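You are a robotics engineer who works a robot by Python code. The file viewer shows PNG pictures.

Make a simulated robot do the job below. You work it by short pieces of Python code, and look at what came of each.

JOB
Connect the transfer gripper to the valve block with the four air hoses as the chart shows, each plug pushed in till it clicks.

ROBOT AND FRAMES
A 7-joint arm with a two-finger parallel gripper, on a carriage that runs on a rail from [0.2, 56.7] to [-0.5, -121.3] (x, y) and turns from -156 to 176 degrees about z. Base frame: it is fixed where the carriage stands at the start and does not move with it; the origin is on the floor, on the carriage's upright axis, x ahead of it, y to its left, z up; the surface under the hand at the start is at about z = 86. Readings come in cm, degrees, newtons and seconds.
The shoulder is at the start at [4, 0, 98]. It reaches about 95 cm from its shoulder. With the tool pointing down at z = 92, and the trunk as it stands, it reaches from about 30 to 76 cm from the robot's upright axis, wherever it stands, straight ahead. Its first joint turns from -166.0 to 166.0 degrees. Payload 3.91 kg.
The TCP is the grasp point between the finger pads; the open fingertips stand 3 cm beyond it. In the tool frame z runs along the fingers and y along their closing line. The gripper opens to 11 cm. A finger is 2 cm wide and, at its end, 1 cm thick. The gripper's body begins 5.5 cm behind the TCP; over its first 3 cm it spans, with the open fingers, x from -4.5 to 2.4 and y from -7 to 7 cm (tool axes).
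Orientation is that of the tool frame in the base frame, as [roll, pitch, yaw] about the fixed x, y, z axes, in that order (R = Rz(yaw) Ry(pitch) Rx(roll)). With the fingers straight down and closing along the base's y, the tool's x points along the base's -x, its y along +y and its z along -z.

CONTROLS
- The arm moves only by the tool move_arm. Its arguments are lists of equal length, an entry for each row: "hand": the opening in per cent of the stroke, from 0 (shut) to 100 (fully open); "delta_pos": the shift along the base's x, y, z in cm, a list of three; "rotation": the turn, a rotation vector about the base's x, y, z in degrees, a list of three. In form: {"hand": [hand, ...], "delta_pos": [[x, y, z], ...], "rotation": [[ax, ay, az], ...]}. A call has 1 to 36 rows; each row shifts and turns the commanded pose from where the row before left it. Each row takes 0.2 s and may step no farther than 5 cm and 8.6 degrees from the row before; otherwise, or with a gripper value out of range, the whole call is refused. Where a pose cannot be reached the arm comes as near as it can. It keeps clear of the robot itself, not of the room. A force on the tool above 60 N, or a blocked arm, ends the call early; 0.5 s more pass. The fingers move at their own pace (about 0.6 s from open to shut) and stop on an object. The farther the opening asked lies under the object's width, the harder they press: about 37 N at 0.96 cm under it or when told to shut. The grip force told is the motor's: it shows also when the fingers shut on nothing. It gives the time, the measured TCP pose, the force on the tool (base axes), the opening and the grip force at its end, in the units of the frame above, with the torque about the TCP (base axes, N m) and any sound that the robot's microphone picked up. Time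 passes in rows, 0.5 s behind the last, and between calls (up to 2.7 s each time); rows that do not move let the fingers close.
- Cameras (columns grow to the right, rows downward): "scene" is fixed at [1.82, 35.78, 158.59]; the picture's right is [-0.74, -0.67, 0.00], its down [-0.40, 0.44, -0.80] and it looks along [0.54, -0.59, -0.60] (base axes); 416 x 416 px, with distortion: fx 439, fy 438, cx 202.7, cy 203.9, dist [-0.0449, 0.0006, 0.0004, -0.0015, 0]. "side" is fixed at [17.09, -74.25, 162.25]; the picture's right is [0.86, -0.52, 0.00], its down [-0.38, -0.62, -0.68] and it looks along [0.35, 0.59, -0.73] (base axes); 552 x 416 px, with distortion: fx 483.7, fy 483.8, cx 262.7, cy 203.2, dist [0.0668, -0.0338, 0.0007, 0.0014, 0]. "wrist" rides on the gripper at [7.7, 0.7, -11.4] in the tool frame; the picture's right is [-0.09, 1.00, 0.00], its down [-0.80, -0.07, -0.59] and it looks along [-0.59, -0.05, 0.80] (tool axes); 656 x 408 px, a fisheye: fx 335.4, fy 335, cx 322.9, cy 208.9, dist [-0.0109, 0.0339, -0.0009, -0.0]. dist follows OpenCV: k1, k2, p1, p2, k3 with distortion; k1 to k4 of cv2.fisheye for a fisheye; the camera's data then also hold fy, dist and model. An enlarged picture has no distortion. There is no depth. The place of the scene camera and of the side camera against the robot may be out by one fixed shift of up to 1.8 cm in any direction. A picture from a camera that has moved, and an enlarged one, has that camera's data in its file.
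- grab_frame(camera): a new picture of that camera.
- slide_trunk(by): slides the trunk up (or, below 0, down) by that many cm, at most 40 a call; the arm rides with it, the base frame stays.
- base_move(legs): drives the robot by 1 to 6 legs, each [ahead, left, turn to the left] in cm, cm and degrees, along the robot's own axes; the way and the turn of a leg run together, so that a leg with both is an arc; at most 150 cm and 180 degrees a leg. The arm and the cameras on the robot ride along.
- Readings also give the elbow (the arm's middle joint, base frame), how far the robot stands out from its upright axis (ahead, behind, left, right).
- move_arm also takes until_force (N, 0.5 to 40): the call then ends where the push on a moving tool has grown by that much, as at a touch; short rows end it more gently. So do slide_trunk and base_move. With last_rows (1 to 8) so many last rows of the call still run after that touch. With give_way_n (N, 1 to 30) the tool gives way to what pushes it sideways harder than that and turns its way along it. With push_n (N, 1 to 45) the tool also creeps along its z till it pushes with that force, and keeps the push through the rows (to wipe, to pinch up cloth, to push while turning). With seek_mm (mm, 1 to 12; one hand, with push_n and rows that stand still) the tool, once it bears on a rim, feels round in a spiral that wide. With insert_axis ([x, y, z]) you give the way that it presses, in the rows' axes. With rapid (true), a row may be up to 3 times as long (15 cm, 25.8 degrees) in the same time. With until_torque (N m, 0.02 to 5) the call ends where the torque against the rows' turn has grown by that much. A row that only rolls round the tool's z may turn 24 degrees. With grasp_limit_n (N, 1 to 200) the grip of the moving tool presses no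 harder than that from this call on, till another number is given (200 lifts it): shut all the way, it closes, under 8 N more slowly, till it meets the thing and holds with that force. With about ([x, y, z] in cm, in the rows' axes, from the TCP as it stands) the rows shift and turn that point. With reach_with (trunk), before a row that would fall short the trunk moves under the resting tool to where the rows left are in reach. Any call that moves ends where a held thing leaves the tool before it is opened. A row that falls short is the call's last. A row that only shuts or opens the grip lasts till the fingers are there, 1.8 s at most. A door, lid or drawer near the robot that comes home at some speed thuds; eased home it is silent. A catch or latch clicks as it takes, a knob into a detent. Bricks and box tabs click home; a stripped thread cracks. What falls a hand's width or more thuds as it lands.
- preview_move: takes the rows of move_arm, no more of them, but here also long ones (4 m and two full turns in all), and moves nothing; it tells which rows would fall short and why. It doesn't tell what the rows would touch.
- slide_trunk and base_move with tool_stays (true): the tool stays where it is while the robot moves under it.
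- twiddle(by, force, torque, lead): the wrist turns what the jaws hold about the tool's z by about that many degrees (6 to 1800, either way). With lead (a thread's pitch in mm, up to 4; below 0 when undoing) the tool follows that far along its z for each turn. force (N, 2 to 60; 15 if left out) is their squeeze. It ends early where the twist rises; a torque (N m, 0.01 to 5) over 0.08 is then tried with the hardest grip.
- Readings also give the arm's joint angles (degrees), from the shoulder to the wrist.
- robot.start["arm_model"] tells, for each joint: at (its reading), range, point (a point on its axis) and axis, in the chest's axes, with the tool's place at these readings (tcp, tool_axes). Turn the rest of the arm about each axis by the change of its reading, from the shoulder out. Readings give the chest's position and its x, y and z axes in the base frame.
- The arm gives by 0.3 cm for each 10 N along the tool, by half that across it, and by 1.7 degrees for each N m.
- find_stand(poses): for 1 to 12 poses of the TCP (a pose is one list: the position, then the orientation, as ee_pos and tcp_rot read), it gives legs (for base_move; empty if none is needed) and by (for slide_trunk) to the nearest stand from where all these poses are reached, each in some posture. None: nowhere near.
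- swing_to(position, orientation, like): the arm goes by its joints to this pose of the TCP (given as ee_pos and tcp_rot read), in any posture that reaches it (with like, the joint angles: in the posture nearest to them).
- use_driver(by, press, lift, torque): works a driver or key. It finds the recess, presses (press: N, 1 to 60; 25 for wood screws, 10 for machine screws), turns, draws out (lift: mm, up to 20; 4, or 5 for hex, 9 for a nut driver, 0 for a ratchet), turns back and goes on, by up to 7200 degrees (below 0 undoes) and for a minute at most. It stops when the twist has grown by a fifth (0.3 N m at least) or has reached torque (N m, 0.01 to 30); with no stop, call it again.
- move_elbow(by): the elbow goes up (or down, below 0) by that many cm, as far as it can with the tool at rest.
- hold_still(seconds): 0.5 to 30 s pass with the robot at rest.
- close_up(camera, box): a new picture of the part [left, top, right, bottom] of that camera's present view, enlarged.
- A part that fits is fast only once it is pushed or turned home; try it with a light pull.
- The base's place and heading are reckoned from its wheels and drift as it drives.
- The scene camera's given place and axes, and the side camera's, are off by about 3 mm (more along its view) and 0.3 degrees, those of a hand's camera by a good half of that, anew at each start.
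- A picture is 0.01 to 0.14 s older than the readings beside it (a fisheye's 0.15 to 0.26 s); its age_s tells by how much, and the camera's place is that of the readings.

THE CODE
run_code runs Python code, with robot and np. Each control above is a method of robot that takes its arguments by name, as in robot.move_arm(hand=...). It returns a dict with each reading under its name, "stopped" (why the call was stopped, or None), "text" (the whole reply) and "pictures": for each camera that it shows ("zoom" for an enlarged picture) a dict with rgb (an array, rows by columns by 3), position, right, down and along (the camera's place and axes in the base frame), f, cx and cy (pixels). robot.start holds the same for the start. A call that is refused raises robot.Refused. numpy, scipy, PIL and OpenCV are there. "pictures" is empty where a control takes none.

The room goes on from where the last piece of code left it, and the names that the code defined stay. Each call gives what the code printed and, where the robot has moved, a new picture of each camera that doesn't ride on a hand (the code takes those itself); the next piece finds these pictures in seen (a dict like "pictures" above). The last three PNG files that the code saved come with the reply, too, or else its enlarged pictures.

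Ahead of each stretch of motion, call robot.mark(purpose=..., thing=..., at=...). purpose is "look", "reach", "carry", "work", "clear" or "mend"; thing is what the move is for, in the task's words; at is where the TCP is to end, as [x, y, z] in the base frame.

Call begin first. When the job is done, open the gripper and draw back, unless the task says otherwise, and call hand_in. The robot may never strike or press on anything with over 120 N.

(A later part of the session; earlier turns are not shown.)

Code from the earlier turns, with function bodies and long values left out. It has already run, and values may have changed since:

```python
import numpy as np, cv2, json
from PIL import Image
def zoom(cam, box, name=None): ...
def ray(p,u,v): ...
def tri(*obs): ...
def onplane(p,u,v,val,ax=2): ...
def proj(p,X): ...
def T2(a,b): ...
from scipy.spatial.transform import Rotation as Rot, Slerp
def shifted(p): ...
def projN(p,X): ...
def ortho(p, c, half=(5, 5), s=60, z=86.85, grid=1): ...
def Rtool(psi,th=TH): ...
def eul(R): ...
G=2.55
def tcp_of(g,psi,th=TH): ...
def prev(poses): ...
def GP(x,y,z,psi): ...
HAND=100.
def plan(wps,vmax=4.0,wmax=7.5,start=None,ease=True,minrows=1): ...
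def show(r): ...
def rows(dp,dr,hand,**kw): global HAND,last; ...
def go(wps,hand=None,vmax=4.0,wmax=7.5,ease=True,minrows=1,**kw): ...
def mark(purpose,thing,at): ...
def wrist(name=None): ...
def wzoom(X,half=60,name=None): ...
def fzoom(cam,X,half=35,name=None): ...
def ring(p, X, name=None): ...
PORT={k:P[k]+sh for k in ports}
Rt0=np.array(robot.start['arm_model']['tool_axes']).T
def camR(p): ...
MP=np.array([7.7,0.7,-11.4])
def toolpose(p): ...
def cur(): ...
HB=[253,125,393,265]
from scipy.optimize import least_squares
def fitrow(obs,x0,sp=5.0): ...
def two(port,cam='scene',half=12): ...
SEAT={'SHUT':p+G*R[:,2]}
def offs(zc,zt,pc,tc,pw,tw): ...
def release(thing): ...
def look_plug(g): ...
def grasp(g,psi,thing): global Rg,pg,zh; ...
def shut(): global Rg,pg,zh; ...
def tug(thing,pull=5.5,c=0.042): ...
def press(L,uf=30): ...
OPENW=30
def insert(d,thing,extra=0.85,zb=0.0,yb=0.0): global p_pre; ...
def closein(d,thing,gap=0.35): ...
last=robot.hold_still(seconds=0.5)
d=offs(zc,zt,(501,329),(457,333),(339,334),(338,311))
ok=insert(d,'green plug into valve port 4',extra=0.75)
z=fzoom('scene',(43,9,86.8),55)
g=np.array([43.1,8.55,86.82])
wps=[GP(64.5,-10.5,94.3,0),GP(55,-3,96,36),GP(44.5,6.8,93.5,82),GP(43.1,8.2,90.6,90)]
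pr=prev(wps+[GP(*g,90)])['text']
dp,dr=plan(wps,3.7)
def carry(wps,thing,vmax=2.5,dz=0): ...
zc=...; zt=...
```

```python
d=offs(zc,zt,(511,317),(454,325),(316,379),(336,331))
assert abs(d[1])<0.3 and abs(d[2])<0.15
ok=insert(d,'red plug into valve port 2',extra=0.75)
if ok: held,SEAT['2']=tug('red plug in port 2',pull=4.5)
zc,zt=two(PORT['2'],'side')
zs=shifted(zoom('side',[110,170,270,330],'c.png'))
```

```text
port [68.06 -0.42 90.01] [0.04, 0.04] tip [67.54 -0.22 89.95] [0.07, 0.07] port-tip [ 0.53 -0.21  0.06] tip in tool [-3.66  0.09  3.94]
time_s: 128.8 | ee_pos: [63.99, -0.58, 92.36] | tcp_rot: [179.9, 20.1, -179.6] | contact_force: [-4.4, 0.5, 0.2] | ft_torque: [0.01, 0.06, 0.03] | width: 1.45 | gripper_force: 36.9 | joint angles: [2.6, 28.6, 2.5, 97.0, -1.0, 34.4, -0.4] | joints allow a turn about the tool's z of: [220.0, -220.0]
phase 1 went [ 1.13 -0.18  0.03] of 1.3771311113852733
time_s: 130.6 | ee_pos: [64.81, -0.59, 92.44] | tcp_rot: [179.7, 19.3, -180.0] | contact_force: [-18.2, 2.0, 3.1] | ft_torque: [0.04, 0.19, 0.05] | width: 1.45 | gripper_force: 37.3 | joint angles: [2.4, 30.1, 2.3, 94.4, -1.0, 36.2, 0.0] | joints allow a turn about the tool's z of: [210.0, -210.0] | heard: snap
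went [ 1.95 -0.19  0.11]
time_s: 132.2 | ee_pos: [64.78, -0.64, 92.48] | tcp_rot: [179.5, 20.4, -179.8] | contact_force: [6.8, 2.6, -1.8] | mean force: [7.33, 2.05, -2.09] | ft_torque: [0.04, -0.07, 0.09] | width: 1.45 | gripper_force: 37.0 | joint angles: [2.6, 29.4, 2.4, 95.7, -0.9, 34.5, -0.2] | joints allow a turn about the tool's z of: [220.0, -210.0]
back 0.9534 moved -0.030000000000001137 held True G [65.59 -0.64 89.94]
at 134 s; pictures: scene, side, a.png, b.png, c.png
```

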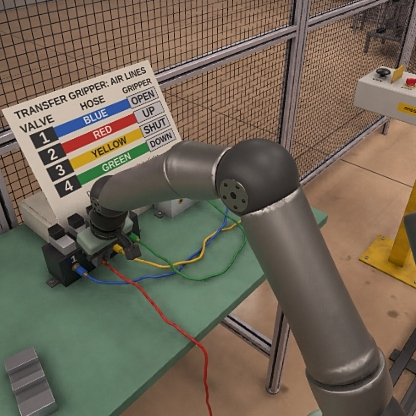

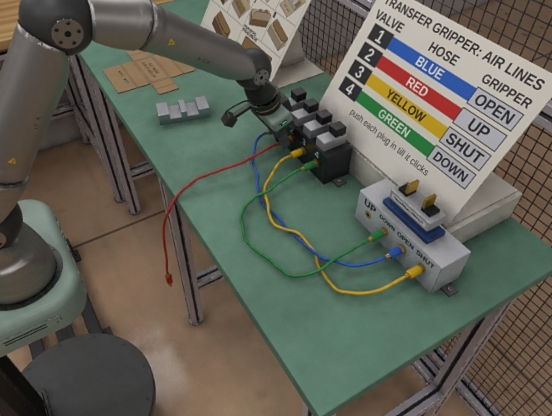

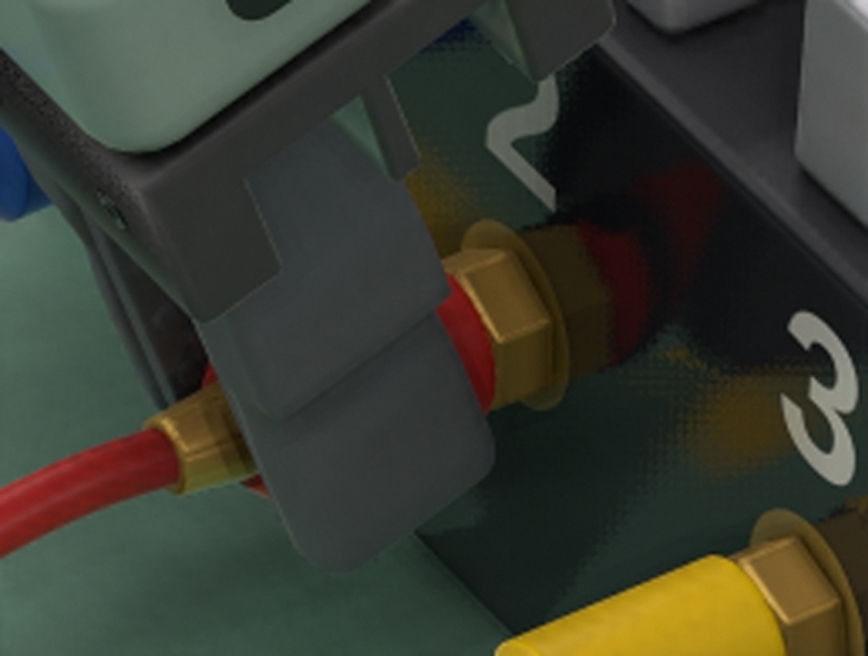

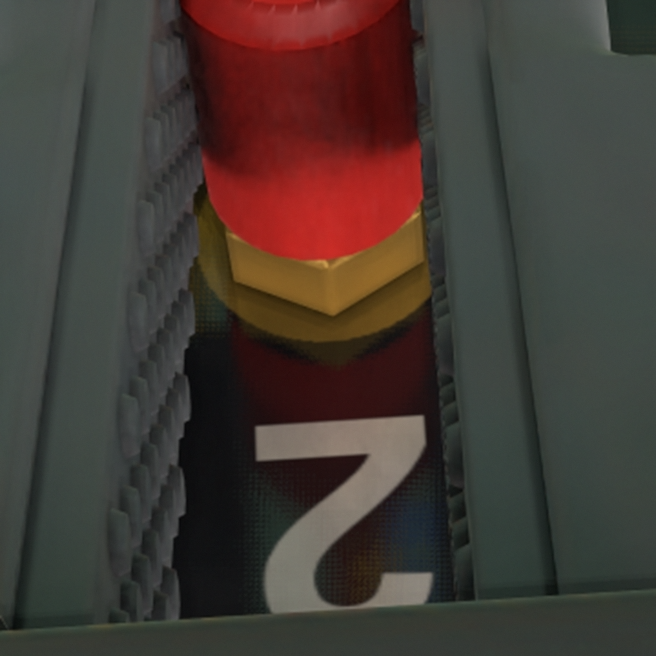

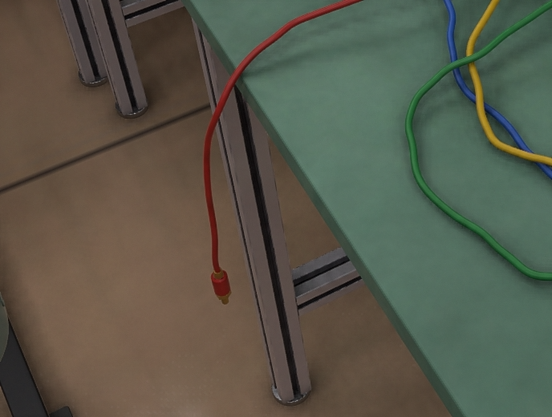

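```python
zc=shifted(zoom('scene',[140,296,260,416],'a.png'))
zs=shifted(zoom('side',[130,180,250,300],'b.png'))
print(robot.grab_frame(camera='side')['text'])
def redline(p):
    im=p['rgb'].astype(int); m=(im[...,0]>70)&(im[...,0]>1.9*im[...,1])&(im[...,0]>1.9*im[...,2])
    pts=[]
    for v in range(0,m.shape[0],2):
        u=np.nonzero(m[v])[0]
        if len(u)>1: pts.append((u.mean(),v))
    return np.array(pts)
A_=redline(zc); B_=redline(zs)
ra=[ray(zc,*a) for a in A_]; 
for b in B_[::8]:
    o,dd=ray(zs,*b); best=None
    for a,(o2,d2) in zip(A_,ra):
        n=np.cross(dd,d2); dist=abs((o2-o)@n)/np.linalg.norm(n)
        if best is None or dist<best[0]: best=(dist,a)
    X,r=tri((zs,)+tuple(b),(zc,)+tuple(best[1])); print(b,best[1],X,r)
S0=shifted(robot.start['pictures']['side']); C0=shifted(robot.start['pictures']['scene'])
print('leg foot side',onplane(S0,196,321,0),'scene',onplane(C0,274,388,0), 'leg2',onplane(S0,133,210,0))
```

```text
taken
[292.   0.] [101.5  90. ] [43.3   0.52 88.08] [0.05, 0.05]
[272.  16.] [125.5 104. ] [41.71  0.14 87.81] [0.03, 0.03]
[251.  32.] [146. 122.] [40.17  0.   87.34] [0.01, 0.01]
[235.5  48. ] [167. 138.] [38.85 -0.3  86.81] [0.04, 0.04]
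[222.5  64. ] [182.5 150. ] [37.83 -0.59 86.25] [0.04, 0.04]
[213.5  80. ] [198.5 162. ] [36.94 -0.96 85.6 ] [0.02, 0.02]
[206.5  96. ] [212. 174.] [36.2  -1.28 84.83] [0.01, 0.01]
[199.5 112. ] [223. 190.] [35.5  -1.43 83.85] [0.01, 0.01]
[192.5 128. ] [228.5 212. ] [34.89 -1.24 82.5 ] [0.01, 0.01]
[187. 144.] [227.5 240. ] [34.47 -0.71 80.71] [0.01, 0.01]
[184.5 160. ] [225.5 268. ] [34.19 -0.2  78.77] [0.02, 0.02]
[183.5 176. ] [224.5 290. ] [33.97  0.09 77.01] [0.01, 0.01]
[184. 192.] [226.5 306. ] [33.78  0.09 75.48] [0.02, 0.02]
[184.5 208. ] [230. 322.] [33.54  0.05 73.97] [0.01, 0.01]
[186. 224.] [232.5 338. ] [33.37  0.02 72.36] [0.01, 0.01]
[188.5 240. ] [231. 356.] [33.33  0.16 70.49] [0.01, 0.01]
[191.5 256. ] [233. 370.] [33.25  0.07 68.84] [0.0, 0.0]
[193.5 272. ] [237.5 380. ] [33.08 -0.21 67.45] [0.02, 0.02]
[194.5 288. ] [241.5 394. ] [32.84 -0.33 65.87] [0.01, 0.01]
[194.5 304. ] [244.5 410. ] [32.58 -0.35 64.18] [0.01, 0.01]
[196.5 320. ] [245. 414.] [32.57 -0.7  62.89] [0.24, 0.24]
[200.5 336. ] [245. 414.] [32.7  -1.18 61.69] [0.49, 0.49]
[204. 352.] [245. 414.] [32.81 -1.66 60.51] [0.76, 0.76]
leg foot side [42.78 18.85  0.  ] scene [ 42.64 -50.09  -0.  ] leg2 [42.78 84.43  0.  ]
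at 134 s; pictures: a.png, b.png
```

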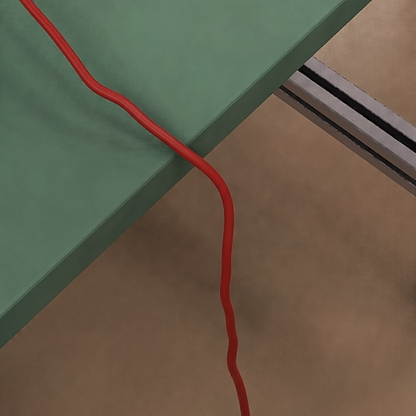

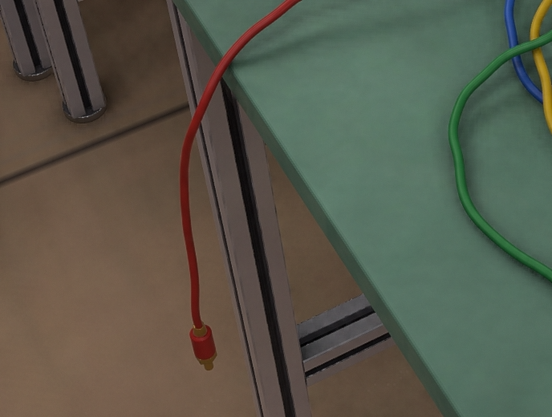

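```python
AM=robot.start['arm_model']
def FK(q,chest=np.array([0,-0.04,97.99])):
    R=np.eye(3); t=np.zeros(3); pts=[]
    for i in range(7):
        p=np.array(AM['point'][i]); a=np.array(AM['axis'][i]); a=a/np.linalg.norm(a)
        pts.append(R@p+t)
        Ri=Rot.from_rotvec(a*np.radians(q[i]-AM['at'][i])).as_matrix()
        t=t+R@(p-Ri@p); R=R@Ri
    return R@np.array(AM['tcp'])+t+chest, R@Rt0, np.array(pts)+chest
print(FK(last['joint angles'])[0], last['ee_pos'], last['elbow'], FK(last['joint angles'])[2][3])
for zz in (70,75,80): print('housing corner',zz,onplane(S0,86,268,zz),onplane(S0,45,200,zz),onplane(S0,75,300,zz))
def Rhang(beta,th,a=np.array([0,0,-1.])):
    n=-np.array([np.cos(np.radians(beta)),np.sin(np.radians(beta)),0]); n=n-(n@a)*a; n/=np.linalg.norm(n); t=np.radians(th)
    z=-n*np.cos(t)+a*np.sin(t); x=-(a*np.cos(t)+n*np.sin(t)); return np.stack([x,np.cross(z,x),z],1)
gH=np.array([32.5,-0.6,60.])
for beta in (50,65,80,95):
  for th in (25,35):
    Rh=Rhang(beta,th); 
    w=[GP(63,-1,96,0),GP(42,-20,102,-70),(np.array([28,-14,92.]),Rtool(beta-180,0)),(gH-10*Rh[:,2],Rh),(gH-2*Rh[:,2],Rh)]
    print(beta,th,prev(w)['text'].replace('\n',' | '))
print(robot.find_stand(poses=[list(gH-2*Rhang(80,30)[:,2])+list(eul(Rhang(80,30)))])['text'])
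Image.fromarray(cv2.resize(robot.grab_frame(camera='side')['pictures']['side']['rgb'],None,fx=1.6,fy=1.6)).save('a.png')
```

```text
[64.72 -0.65 92.44] [64.78, -0.64, 92.48] [26.01, -0.61, 129.2] [ 25.93  -0.88 129.24]
housing corner 70 [15.7   4.87 70.  ] [13.22 31.73 70.  ] [11.12 -2.3  70.  ]
housing corner 75 [15.74  0.65 75.  ] [13.39 26.07 75.  ] [11.41 -6.13 75.  ]
housing corner 80 [15.78 -3.56 80.  ] [13.57 20.4  80.  ] [11.7  -9.95 80.  ]
50 25 would fall short: row 4, 5 (row 4: joint 4 at its end (1 is at the shoulder); short by 24.2 cm and 55.0 degrees; another posture of the arm reaches the last pose; with reach_with the robot looks for a place from which the rows are in reach)
50 35 would fall short: row 4, 5 (row 4: joint 4 at its end (1 is at the shoulder); short by 22.8 cm and 46.0 degrees; another posture of the arm reaches the last pose; with reach_with the robot looks for a place from which the rows are in reach)
65 25 every row is in reach
65 35 every row is in reach
80 25 every row is in reach
80 35 every row is in reach
95 25 every row is in reach
95 35 every row is in reach
legs: []
by: 0.0
at 134 s; pictures: scene, side, a.png
```

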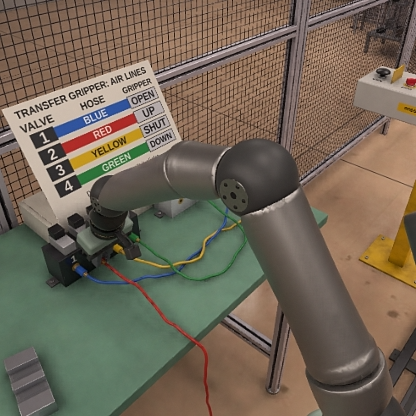

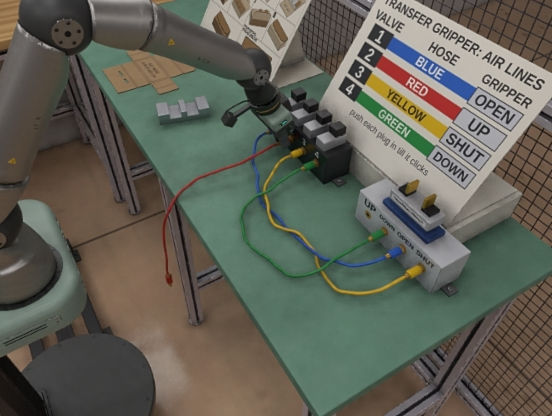

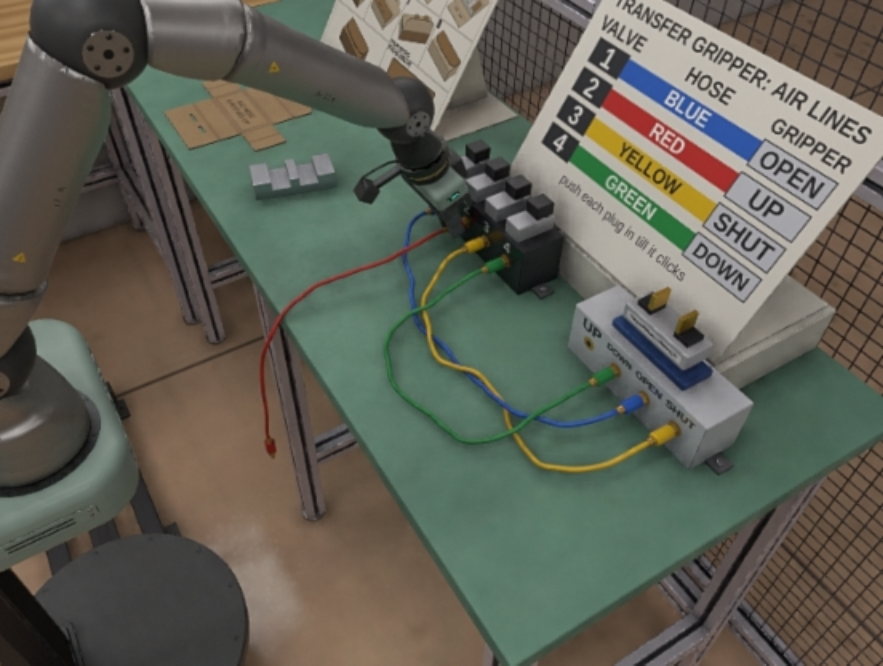

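```python
for zz in (0,15,30): print('axis',zz,proj(S0,(0,0,zz)))
RNG=np.array(AM['range'])
def IK(p,R,q0,wn=0.02):
    def f(q):
        pp,RR,_=FK(q); return np.r_[pp-p,20*Rot.from_matrix(RR@R.T).as_rotvec(),wn*(q-q0)*0.1]
    return least_squares(f,np.clip(q0,RNG[:,0]+.01,RNG[:,1]-.01),bounds=(RNG[:,0],RNG[:,1])).x
def dbox(P_,lo,hi): return np.linalg.norm(np.maximum(0,np.maximum(np.array(lo)-P_,P_-np.array(hi))),axis=-1)
def clear(q):
    p,R,pts=FK(q); out={}
    def seg(a,b): return a+np.linspace(0,1,25)[:,None]*(b-a)
    body=np.array([[x,y,z] for x in(-2.5,2.5) for y in(-7,0,7) for z in(-5.5,-8.5,-11)]+[[-4.8,y,z] for y in(-3,3) for z in (-6,-11)]+[[0,y,3] for y in(-3.5,3.5)])@R.T+p
    parts={'upper':(seg(pts[1],pts[3]),6.5),'fore':(seg(pts[3],pts[5]),5),'wrist':(seg(pts[5],p-10*R[:,2]),4.5),'grip':(body,0),'cam':((p+R@MP)[None],2.5)}
    for k,(P_,r) in parts.items():
        out[k]=(round(float(dbox(P_,(37.5,-55,82),(100,60,86)).min()-r),1), round(float(dbox(P_,(-20,-15,60),(16,15,80)).min()-r),1))
    return out
def sim(wps,q0,vmax=4,every=3):
    p,R,_=FK(q0); dp,dr=plan(wps,vmax,7.5,start=(p,R)); q=np.array(q0,float); mn={}
    for i,(a,b) in enumerate(zip(dp,dr)):
        p=p+a; R=Rot.from_rotvec(b,degrees=True).as_matrix()@R; q=IK(p,R,q); c=clear(q)
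        if i%every==0 or i==len(dp)-1: print(i,p.round(0),q.round(0),'err %.1f'%np.linalg.norm(FK(q)[0]-p),c)
    return q
GH=2.0
for beta in (72,):
    Rh=Rhang(beta,25); nh=-np.array([np.cos(np.radians(beta)),np.sin(np.radians(beta)),0])
    tH=gH-GH*Rh[:,2]
    w=[GP(64.3,-0.6,94.3,0),GP(45,-15,99,-62),(np.array([28,-19,92.]),Rtool(beta-180,-5)),(np.array([27.5,-15,73.]),Rhang(beta,50)),(tH+7*nh+np.array([0,0,1.5]),Rh),(tH,Rh)]
    print(prev(w)['text'])
    q=sim(w,last['joint angles'])
```

```text
axis 0 [ 98.71 431.  ]
axis 15 [ 86.41 413.05]
axis 30 [ 72.09 392.24]
every row is in reach
0 [64. -1. 94.] [ 2. 28.  2. 95. -1. 36. -0.] err 0.0 {'upper': (28.1, 11.5), 'fore': (22.2, 43.4), 'wrist': (12.9, 46.1), 'grip': (5.2, 47.7), 'cam': (13.5, 40.7)}
3 [60. -2. 99.] [ -3.  19.  -4. 100.  -5.  41.  17.] err 0.0 {'upper': (28.9, 11.5), 'fore': (27.0, 44.8), 'wrist': (17.6, 45.0), 'grip': (9.9, 44.7), 'cam': (18.3, 40.4)}
6 [ 53.  -8. 101.] [ -5.  11. -11. 109. -11.  43.  37.] err 0.0 {'upper': (29.1, 11.5), 'fore': (28.9, 44.4), 'wrist': (19.5, 41.3), 'grip': (11.8, 38.9), 'cam': (20.2, 38.1)}
9 [ 46. -14. 101.] [ -4.   4. -16. 117. -18.  47.  57.] err 0.0 {'upper': (29.1, 11.5), 'fore': (29.6, 42.9), 'wrist': (20.3, 37.2), 'grip': (12.6, 33.3), 'cam': (21.0, 35.9)}
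12 [ 38. -16. 100.] [  0.  -3. -21. 125. -12.  50.  64.] err 0.0 {'upper': (29.1, 11.5), 'fore': (29.1, 39.9), 'wrist': (19.3, 32.0), 'grip': (11.2, 25.5), 'cam': (21.2, 33.3)}
15 [ 30. -19.  95.] [  6.  -5. -28. 134.  -3.  48.  64.] err 0.0 {'upper': (29.1, 11.5), 'fore': (26.0, 33.5), 'wrist': (16.5, 24.6), 'grip': (7.7, 16.6), 'cam': (19.2, 28.3)}
18 [ 28. -19.  89.] [ 16.   7. -32. 138.  22.  45.  43.] err 0.0 {'upper': (29.1, 11.5), 'fore': (20.1, 26.4), 'wrist': (11.6, 17.6), 'grip': (6.2, 10.5), 'cam': (14.7, 23.1)}
21 [ 28. -16.  76.] [ 37.  34. -18. 138.  55.  48.   3.] err 0.0 {'upper': (28.2, 11.5), 'fore': (10.2, 14.3), 'wrist': (7.2, 7.9), 'grip': (3.7, 4.9), 'cam': (7.6, 13.1)}
24 [ 29. -12.  65.] [ 48.  62.  -6. 127.  63.  57. -12.] err 0.0 {'upper': (21.6, 11.5), 'fore': (8.1, 9.8), 'wrist': (10.5, 6.6), 'grip': (9.7, 4.1), 'cam': (8.1, 9.4)}
27 [31. -4. 61.] [ 47.  74.   2. 124.  70.  56. -17.] err 0.0 {'upper': (14.2, 11.5), 'fore': (5.0, 6.7), 'wrist': (12.6, 6.8), 'grip': (14.3, 5.4), 'cam': (9.5, 11.5)}
28 [32. -2. 61.] [ 47.  74.   4. 124.  72.  54. -18.] err 0.0 {'upper': (13.7, 11.5), 'fore': (4.5, 6.4), 'wrist': (12.3, 6.7), 'grip': (14.3, 5.9), 'cam': (9.2, 11.9)}
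at 134 s; pictures: scene, side
```

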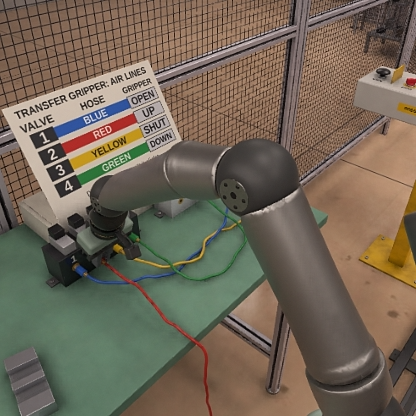

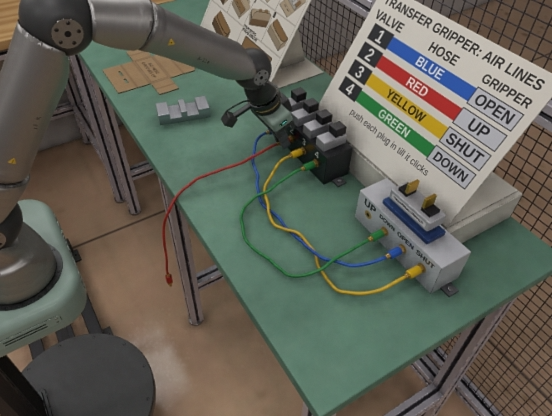

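```python
zs_hang=shifted(zoom('side',[150,258,190,298]))
release('red plug in port 2')
beta=72; Rh=Rhang(beta,25); nh=-np.array([np.cos(np.radians(beta)),np.sin(np.radians(beta)),0]); tH=gH-GH*Rh[:,2]
mark('mend','red hose, hanging gripper-side plug',tH)
w=[GP(64.3,-0.6,94.3,0),GP(45,-15,99,-62),(np.array([28,-19,92.]),Rtool(beta-180,-5)),(np.array([27.7,-15,73.]),Rhang(beta,50))]
dp,dr=plan(w,4.0); n=len(dp)
rows(np.r_[dp,np.zeros((1,3))],np.r_[dr,np.zeros((1,3))],[OPENW]*5+list(np.linspace(OPENW,45,5))+[45]*(n-9))
print(clear(last['joint angles']), last['elbow'])
wrist('a.png'); zA=wzoom(gH,45,'b.png'); Image.fromarray(zs_hang['rgb']).save('c.png')
q=sim([(tH+7*nh+np.array([0,0,1.5]),Rh),(tH,Rh)],last['joint angles'],every=2)
```

```text
time_s: 134.4 | ee_pos: [64.6, -0.66, 92.22] | tcp_rot: [-179.8, 20.0, -179.6] | contact_force: [-0.7, -0.1, -0.6] | ft_torque: [-0.02, -0.01, -0.02] | width: 3.35 | gripper_force: 0.2 | joint angles: [2.2, 29.5, 2.0, 95.7, -1.5, 34.8, 0.0] | joints allow a turn about the tool's z of: [220.0, -210.0]
time_s: 139.7 | ee_pos: [27.85, -15.28, 73.14] | tcp_rot: [179.6, -40.0, 72.0] | contact_force: [0.7, -0.8, 0.1] | ft_torque: [0.03, -0.02, 0.04] | width: 4.92 | gripper_force: 0.1 | joint angles: [36.9, 42.4, -19.0, 135.5, 61.1, 52.7, -5.1] | joints allow a turn about the tool's z of: [190.0, -290.0]
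{'upper': (26.8, 11.5), 'fore': (9.2, 12.2), 'wrist': (7.3, 7.1), 'grip': (4.3, 4.4), 'cam': (7.1, 11.3)} [25.8, -17.78, 123.67]
0 [ 28. -15.  72.] [ 38.  46. -18. 134.  62.  54.  -7.] err 0.0 {'upper': (26.1, 11.5), 'fore': (9.1, 11.5), 'wrist': (7.6, 7.1), 'grip': (4.8, 4.2), 'cam': (7.2, 10.7)}
2 [ 29. -13.  66.] [ 44.  60. -12. 128.  65.  59. -13.] err 0.0 {'upper': (21.9, 11.5), 'fore': (7.9, 10.2), 'wrist': (9.9, 6.9), 'grip': (8.6, 4.2), 'cam': (7.6, 9.5)}
4 [30. -9. 62.] [ 46.  71.  -6. 121.  66.  64. -15.] err 0.0 {'upper': (15.7, 11.5), 'fore': (6.0, 9.1), 'wrist': (12.9, 6.7), 'grip': (13.3, 4.3), 'cam': (9.6, 9.8)}
6 [32. -4. 61.] [ 43.  74.  -1. 124.  73.  59. -19.] err 0.0 {'upper': (13.5, 11.5), 'fore': (4.1, 6.6), 'wrist': (12.6, 6.7), 'grip': (14.3, 5.5), 'cam': (9.4, 11.5)}
7 [32. -2. 61.] [ 43.  74.   0. 124.  75.  58. -19.] err 0.0 {'upper': (13.2, 11.5), 'fore': (3.6, 6.4), 'wrist': (12.3, 6.7), 'grip': (14.3, 5.9), 'cam': (9.2, 11.9)}
at 140 s; pictures: scene, side, a.png, b.png, c.png
```

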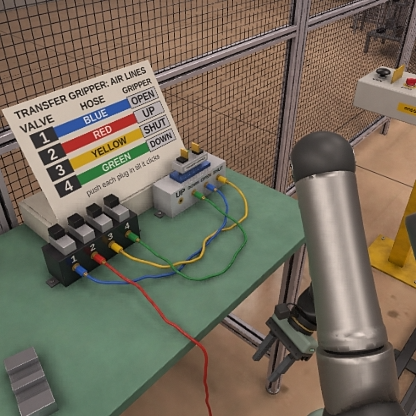

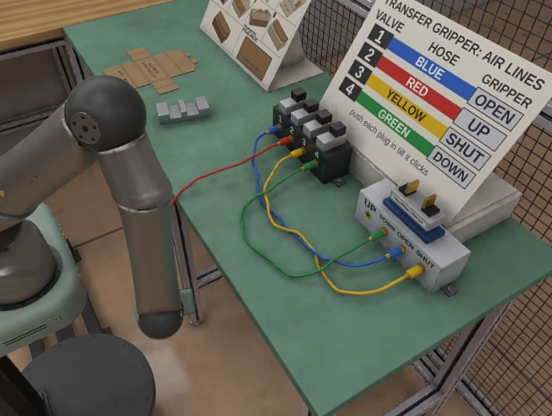

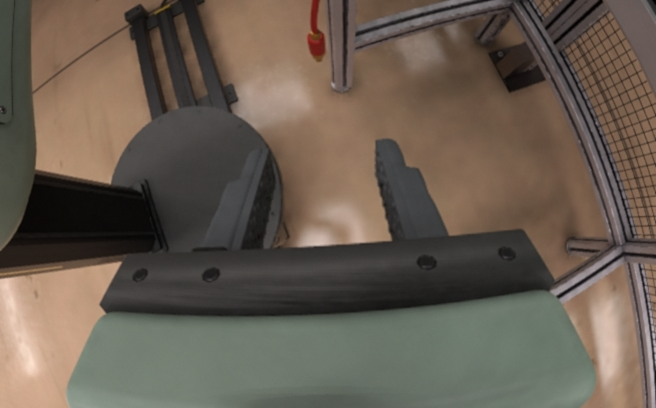

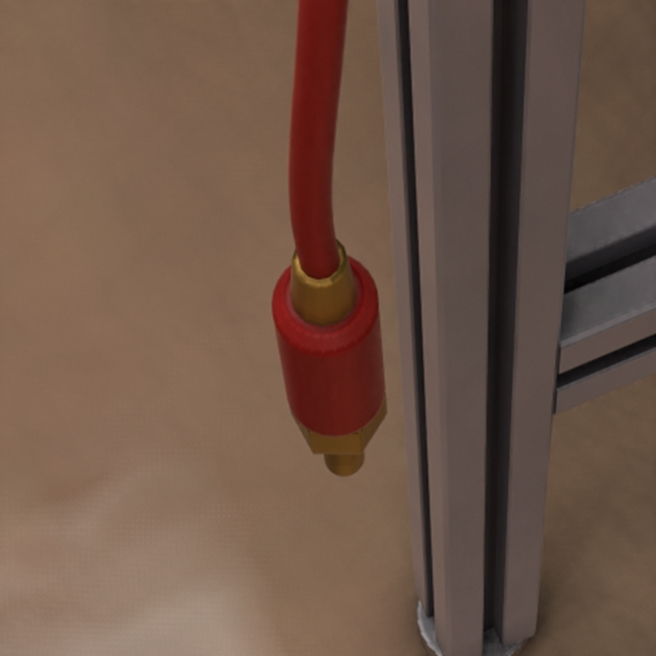

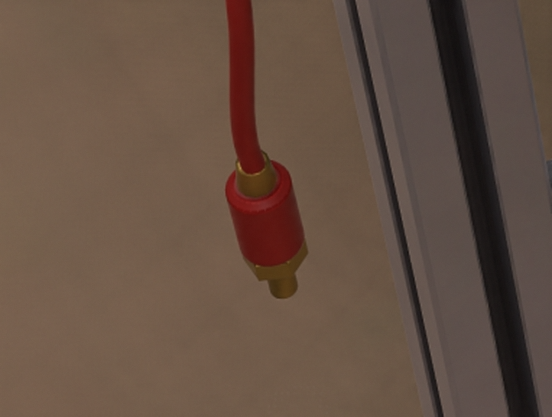

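```python
tl,r1=tri((zs_hang,252,163),(zA,319,262)); tp,r2=tri((zs_hang,283,287),(zA,345,461))
a=tp-tl; print(tl,r1,tp,r2,a,np.linalg.norm(a)); a/=np.linalg.norm(a)
o,dd=ray(zA,328,340); print('range from width',1.56*zA['f']/106*1/ (dd@zA['along'])**1, np.linalg.norm(tl+1.2*a-o))
gH=tl+2.1*a; print(gH)
```

```text
[32.46 -0.55 61.91] [0.03, 0.03] [32.54 -0.33 56.27] [0.05, 0.05] [ 0.08  0.22 -5.64] 5.648179011289583
range from width 30.993136432780013 31.149872105036263
[32.49 -0.47 59.82]
at 140 s; pictures: none, as the robot has not moved
```

```python
beta=70; Rh=Rhang(beta,23); nh=-np.array([np.cos(np.radians(beta)),np.sin(np.radians(beta)),0]); tH=gH-GH*Rh[:,2]
w=[(tH+6*nh,Rh)]
pr=prev(w+[(tH,Rh)])['text']; print(pr); assert 'every row' in pr
dp,dr=plan(w,3.0)
rows(np.r_[dp,np.zeros((2,3))],np.r_[dr,np.zeros((2,3))],45)
print(clear(last['joint angles']), last['elbow'])
wrist('a.png'); zB=wzoom(gH,50,'b.png')
q=sim([(tH,Rh)],last['joint angles'],every=5)
print(proj(zB,tl),proj(zB,tp))
```

```text
every row is in reach
time_s: 141.7 | ee_pos: [29.67, -7.57, 60.56] | tcp_rot: [-180.0, -66.6, 70.2] | contact_force: [0.2, -0.5, -0.3] | mean force: [0.23, 0.16, -0.69] | ft_torque: [0.0, 0.01, 0.0] | width: 4.92 | gripper_force: 0.0 | joint angles: [46.5, 74.8, -5.2, 120.7, 68.5, 64.6, -17.7] | joints allow a turn about the tool's z of: [190.0, -260.0]
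{'upper': (13.4, 11.5), 'fore': (5.9, 7.6), 'wrist': (14.9, 5.9), 'grip': (15.3, 3.4), 'cam': (11.2, 9.4)} [29.64, -27.48, 104.38]
0 [30. -7. 61.] [ 46.  75.  -4. 121.  70.  64. -18.] err 0.0 {'upper': (13.3, 11.5), 'fore': (5.6, 7.2), 'wrist': (14.7, 5.9), 'grip': (15.3, 3.7), 'cam': (11.0, 9.7)}
3 [32. -2. 61.] [ 43.  76.   0. 124.  76.  60. -21.] err 0.0 {'upper': (12.3, 11.5), 'fore': (4.0, 5.6), 'wrist': (13.5, 6.0), 'grip': (15.0, 5.5), 'cam': (9.9, 11.5)}
[314.41 162.84] [360.18 601.35]
at 142 s; pictures: scene, side, a.png, b.png
```

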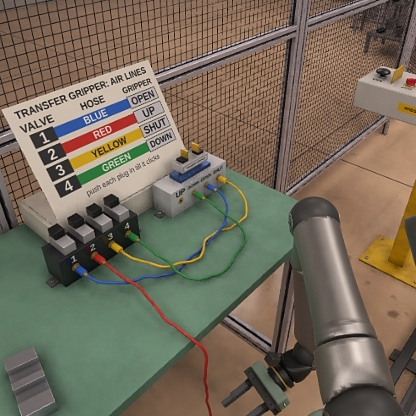

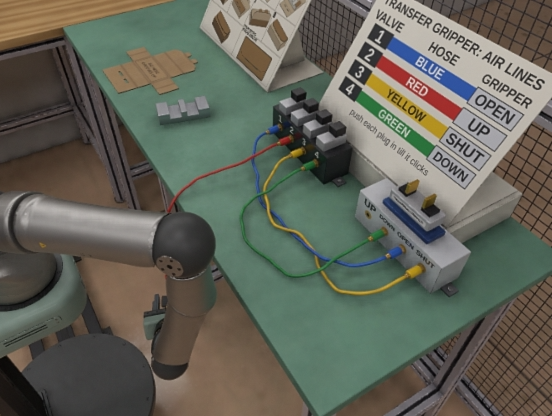

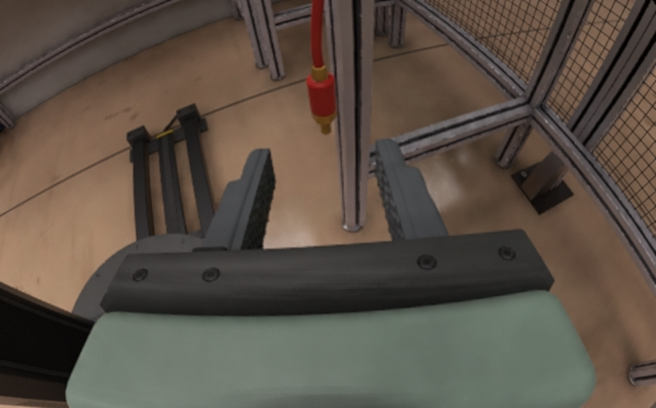

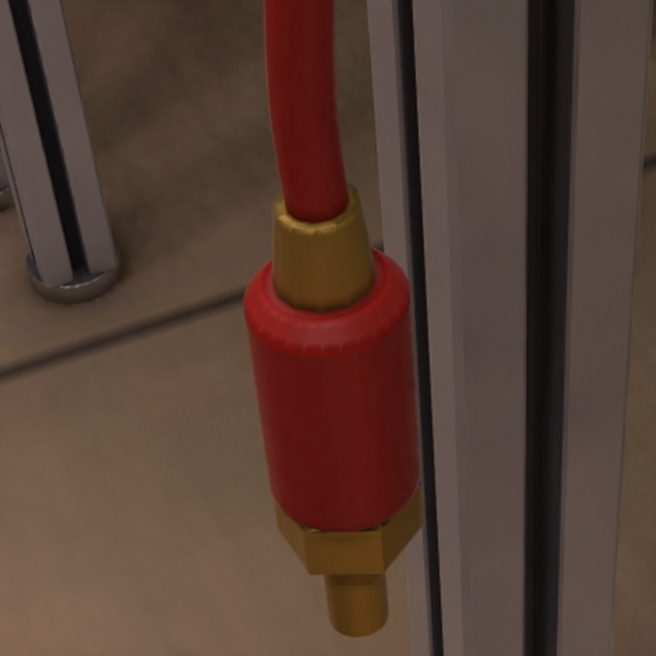

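```python
tl,r1=tri((zs_hang,252,163),(zA,319,262),(zB,316,201)); tp,r2=tri((zs_hang,283,287),(zA,345,461),(zB,358,617))
a=tp-tl; print(tl,r1,tp,r2,a,np.linalg.norm(a))
tl2,r1=tri((zA,319,262),(zB,316,201)); tp2,r2=tri((zA,345,461),(zB,358,617)); print(tl2,r1,tp2,r2,tp2-tl2,np.linalg.norm(tp2-tl2))
tl3,r1=tri((zs_hang,252,163),(zB,316,201)); tp3,r2=tri((zs_hang,283,287),(zB,358,617)); print(tl3,r1,tp3,r2,tp3-tl3,np.linalg.norm(tp3-tl3))
o,dd=ray(zB,328,312); print('depth from width',1.56*zB['f']/166, (tl+1.15*a/np.linalg.norm(a)-o)@zB['along'])
```

```text
[32.58 -0.06 61.19] [0.05, 0.04, 0.01] [32.62  0.03 55.65] [0.06, 0.07, 0.02] [ 0.04  0.1  -5.54] 5.539720076537187
[32.61 -0.05 61.17] [0.01, 0.01] [32.66  0.05 55.6 ] [0.04, 0.04] [ 0.05  0.09 -5.57] 5.571053129849163
[32.56 -0.07 61.2 ] [0.03, 0.03] [32.62  0.17 55.5 ] [0.03, 0.03] [ 0.06  0.24 -5.7 ] 5.7025332078921425
depth from width 17.622361445783135 18.262192234878142
at 142 s; pictures: none, as the robot has not moved
```

```python
gH=np.array([32.57,-0.2,59.45]); Rh=Rhang(beta,22); tH=gH-GH*Rh[:,2]
dp,dr=plan([(tH,Rh)],2.0); n=len(dp)
rows(np.r_[dp,np.zeros((2,3))],np.r_[dr,np.zeros((2,3))],[45]*(n-1)+[36]*3)
print(clear(last['joint angles']), last['elbow'])
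zC=zoom('wrist',HB,'b.png'); p,R=cur(); print(p,tH, proj(zC,tl2),proj(zC,tp2))
```

```text
time_s: 143.4 | ee_pos: [31.84, -2.06, 60.06] | tcp_rot: [180.0, -67.6, 69.8] | contact_force: [0.0, 0.2, 0.6] | mean force: [-0.02, -0.27, 0.22] | ft_torque: [-0.01, -0.04, -0.02] | width: 3.95 | gripper_force: 0.1 | joint angles: [44.0, 76.7, 0.9, 123.3, 75.7, 60.3, -20.8] | joints allow a turn about the tool's z of: [190.0, -260.0]
{'upper': (11.7, 11.5), 'fore': (4.0, 5.5), 'wrist': (14.1, 5.9), 'grip': (15.5, 5.4), 'cam': (10.4, 11.4)} [31.2, -26.22, 103.05]
[31.85 -2.   60.22] [31.94 -1.94 60.2 ] [312.91  84.22] [353.82 386.72]
at 143 s; pictures: scene, side, b.png
```

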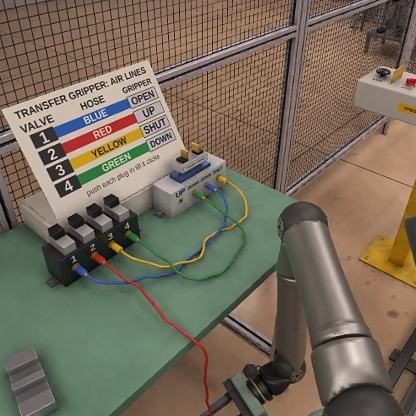

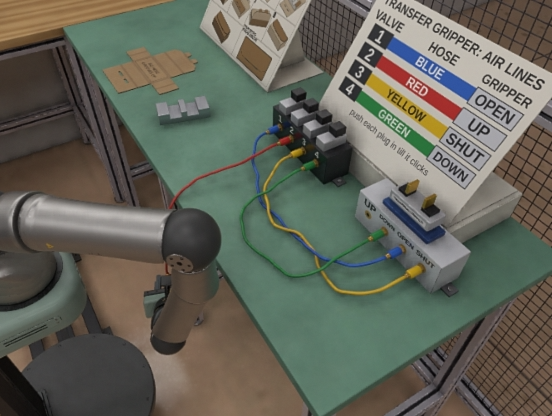

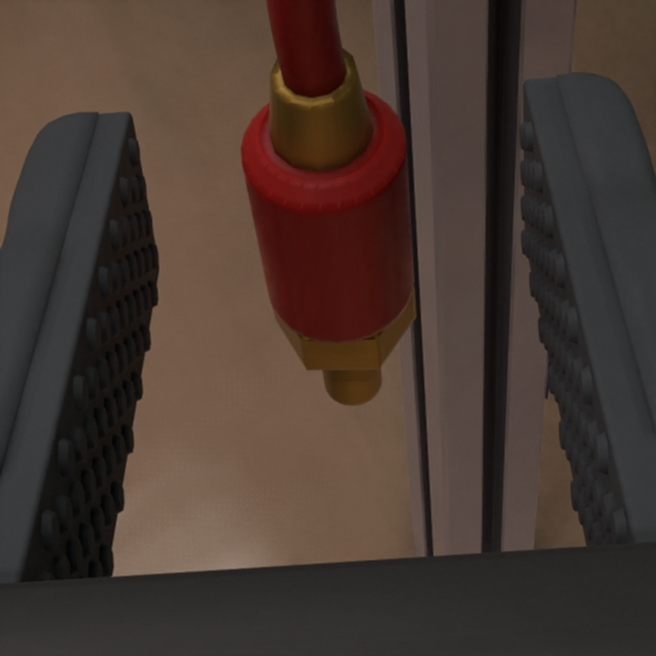

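```python
rows([[0,0,0.3],[0,0,0]],[[0,0,0]]*2,[36,0])
pg,Rg=cur(); print(pg,eul(Rg))
zh=zoom('wrist',HB,'b.png')
# way back up: keep the plug's distance from its valve port under 47 cm
def GP2(x,y,z,psi,th=22): 
    R=Rtool(psi,th); return (np.array([x,y,z])-GH*R[:,2],R)
def HP(x,y,z,th):
    R=Rhang(beta,th); return (np.array([x,y,z])-GH*R[:,2],R)
wU=[HP(30.5,-7,64,32),HP(28.5,-15,76,62),GP2(29,-20,92,-105,2),GP2(38,-25,99,-72,18),GP2(50,-28,97,-26),GP2(58.5,-28.5,93.8,-3),GP2(61.7,-28.55,90.6,0),GP2(63.5,-28.55,90.05,0)]
print(prev(wU)['text'])
q=sim(wU,last['joint angles'],vmax=3.5,every=2)
for p_,R_ in wU:
    tail=p_+GH*R_[:,2]+2.1*(np.cos(np.radians(22))*R_[:,0]-np.sin(np.radians(22))*R_[:,2]); print(tail, np.linalg.norm(tail-np.array([64,-0.5,90])))
```

```text
time_s: 144.1 | ee_pos: [31.74, -1.93, 60.42] | tcp_rot: [180.0, -67.6, 69.8] | contact_force: [-0.3, -0.3, -0.2] | ft_torque: [-0.02, 0.02, -0.01] | width: 1.43 | gripper_force: 37.4 | joint angles: [44.0, 76.2, 0.9, 123.9, 75.8, 60.3, -20.9] | joints allow a turn about the tool's z of: [190.0, -260.0]
[31.88 -1.88 60.28] [-179.79  -67.88   69.58]
every row is in reach
0 [31. -3. 61.] [ 44.  74.  -0. 125.  75.  60. -20.] err 0.0 {'upper': (13.2, 11.5), 'fore': (4.6, 5.6), 'wrist': (13.3, 5.9), 'grip': (14.5, 5.1), 'cam': (9.7, 11.1)}
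2 [30. -8. 64.] [ 44.  65.  -6. 128.  71.  59. -17.] err 0.0 {'upper': (19.0, 11.5), 'fore': (6.6, 7.4), 'wrist': (10.7, 6.3), 'grip': (10.6, 3.9), 'cam': (7.7, 10.3)}
4 [ 29. -12.  69.] [ 40.  51. -13. 134.  68.  53. -11.] err 0.0 {'upper': (24.7, 11.5), 'fore': (8.2, 8.9), 'wrist': (7.8, 6.7), 'grip': (5.2, 4.2), 'cam': (6.4, 10.5)}
6 [ 28. -15.  76.] [ 32.  35. -21. 139.  60.  47.   2.] err 0.0 {'upper': (27.9, 11.5), 'fore': (9.7, 13.6), 'wrist': (6.6, 7.8), 'grip': (3.0, 4.6), 'cam': (6.6, 13.5)}
8 [ 28. -17.  82.] [ 20.  19. -30. 140.  42.  42.  23.] err 0.0 {'upper': (29.0, 11.5), 'fore': (14.4, 20.3), 'wrist': (7.3, 12.5), 'grip': (3.4, 8.7), 'cam': (9.7, 18.4)}
10 [ 29. -19.  90.] [  9.   5. -34. 137.  15.  43.  52.] err 0.0 {'upper': (29.1, 11.5), 'fore': (20.8, 27.7), 'wrist': (11.9, 18.9), 'grip': (5.5, 11.6), 'cam': (14.7, 24.0)}
12 [ 29. -20.  95.] [  6.  -3. -30. 134.  -6.  47.  70.] err 0.0 {'upper': (29.1, 11.5), 'fore': (25.3, 32.8), 'wrist': (15.9, 23.9), 'grip': (7.5, 15.9), 'cam': (18.0, 27.6)}
14 [ 32. -22.  98.] [  5.  -3. -28. 128. -12.  49.  64.] err 0.0 {'upper': (29.1, 11.5), 'fore': (28.1, 36.9), 'wrist': (18.5, 28.4), 'grip': (9.7, 21.4), 'cam': (20.4, 30.4)}
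16 [ 36. -24. 101.] [  3.  -1. -27. 122. -15.  48.  55.] err 0.0 {'upper': (29.1, 11.5), 'fore': (29.5, 39.8), 'wrist': (19.9, 32.2), 'grip': (11.9, 27.0), 'cam': (21.3, 32.5)}
18 [ 40. -25. 101.] [  5.   3. -27. 119. -12.  43.  39.] err 0.0 {'upper': (29.1, 11.5), 'fore': (29.2, 40.5), 'wrist': (19.8, 34.0), 'grip': (11.9, 30.7), 'cam': (20.7, 32.6)}
20 [ 43. -26. 100.] [  9.   7. -25. 115.  -3.  39.  18.] err 0.0 {'upper': (29.1, 11.5), 'fore': (28.5, 40.9), 'wrist': (19.1, 35.3), 'grip': (11.4, 33.8), 'cam': (19.8, 32.5)}
22 [ 47. -27.  99.] [ 15.  12. -20. 111.   7.  37.  -4.] err 0.0 {'upper': (29.1, 11.5), 'fore': (27.5, 41.2), 'wrist': (18.2, 37.0), 'grip': (10.6, 36.9), 'cam': (18.7, 33.0)}
24 [ 52. -28.  98.] [ 22.  18. -13. 104.  15.  38. -24.] err 0.0 {'upper': (29.1, 11.5), 'fore': (26.2, 41.9), 'wrist': (17.0, 39.4), 'grip': (9.4, 40.4), 'cam': (17.4, 34.6)}
26 [ 57. -28.  96.] [ 27.  27.  -6.  94.  19.  41. -40.] err 0.0 {'upper': (28.6, 11.5), 'fore': (24.0, 42.1), 'wrist': (14.7, 42.6), 'grip': (7.2, 42.9), 'cam': (15.1, 37.4)}
28 [ 62. -29.  92.] [ 27.  35.  -3.  87.  20.  41. -43.] err 0.0 {'upper': (27.4, 11.5), 'fore': (20.2, 41.0), 'wrist': (11.0, 44.4), 'grip': (3.4, 44.8), 'cam': (11.4, 39.1)}
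29 [ 63. -29.  92.] [ 27.  37.  -4.  84.  20.  41. -42.] err 0.0 {'upper': (27.1, 11.5), 'fore': (19.9, 40.9), 'wrist': (10.7, 45.3), 'grip': (3.1, 45.8), 'cam': (11.1, 39.9)}
[30.62 -6.66 66.07] 41.52779734982397
[ 28.96 -13.73  77.61] 39.45000018955021
[ 29.51 -18.09  92.72] 38.81291794137095
[ 37.35 -23.01  99.15] 36.06014317461062
[ 48.11 -27.08  97.  ] 31.74708210951445
[ 56.4  -28.39  93.8 ] 29.154993291006953
[ 59.6  -28.55  90.6 ] 28.39933978105829
[ 61.4  -28.55  90.05] 28.170285763548797
at 144 s; pictures: scene, side, b.png
```

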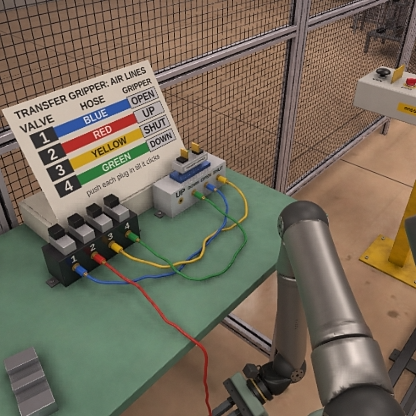

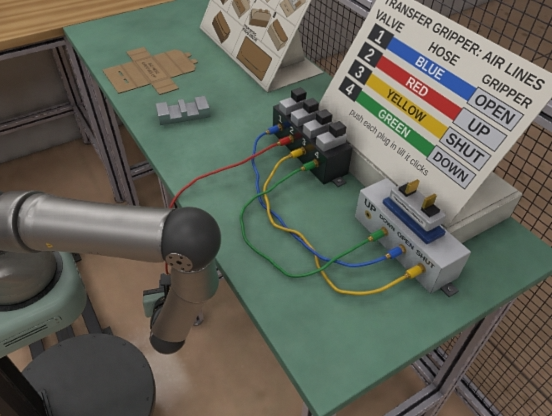

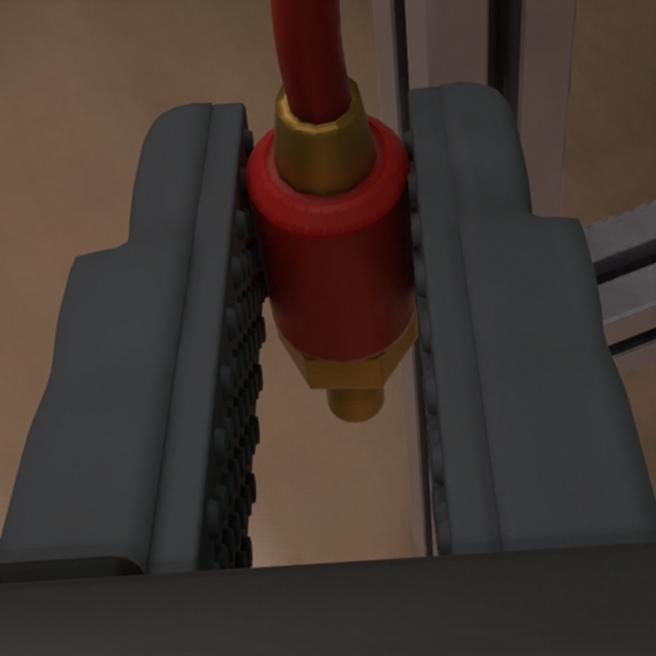

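```python
wU[-1]=GP2(63.2,-28.55,90.05,0); wU[-2]=GP2(61.4,-28.55,90.6,0)
mark('carry','red hose, gripper-side plug',wU[-1][0])
p,R=cur(); p=(p+np.array(last['ee_pos']))/2
dp,dr=plan(wU,3.0,7.0,start=(p,R)); print(len(dp))
assert len(dp)<=34
rows(np.r_[dp,np.zeros((2,3))],np.r_[dr,np.zeros((2,3))],0)
p,R=cur(); print(eul(R),p+GH*R[:,2])
zc,zt=two(PORT['UP']-np.array([1.5,0,0]),'scene',half=16); zt=zoom('wrist',[303,190,353,240],'b.png'); zh=zoom('wrist',HB,'c.png')
```

```text
33
time_s: 151.2 | ee_pos: [62.49, -28.51, 91.87] | tcp_rot: [-179.6, 22.0, -179.8] | contact_force: [0.3, 0.3, -0.1] | mean force: [0.47, -0.29, -0.7] | ft_torque: [-0.04, -0.03, -0.01] | width: 1.44 | gripper_force: 37.2 | joint angles: [22.9, 36.5, -9.4, 85.1, 24.5, 41.6, -45.7] | joints allow a turn about the tool's z of: [240.0, -180.0]
[-179.69   21.93 -179.89] [ 63.23 -28.75  90.05]
at 151 s; pictures: scene, side, a.png, b.png, c.png
```

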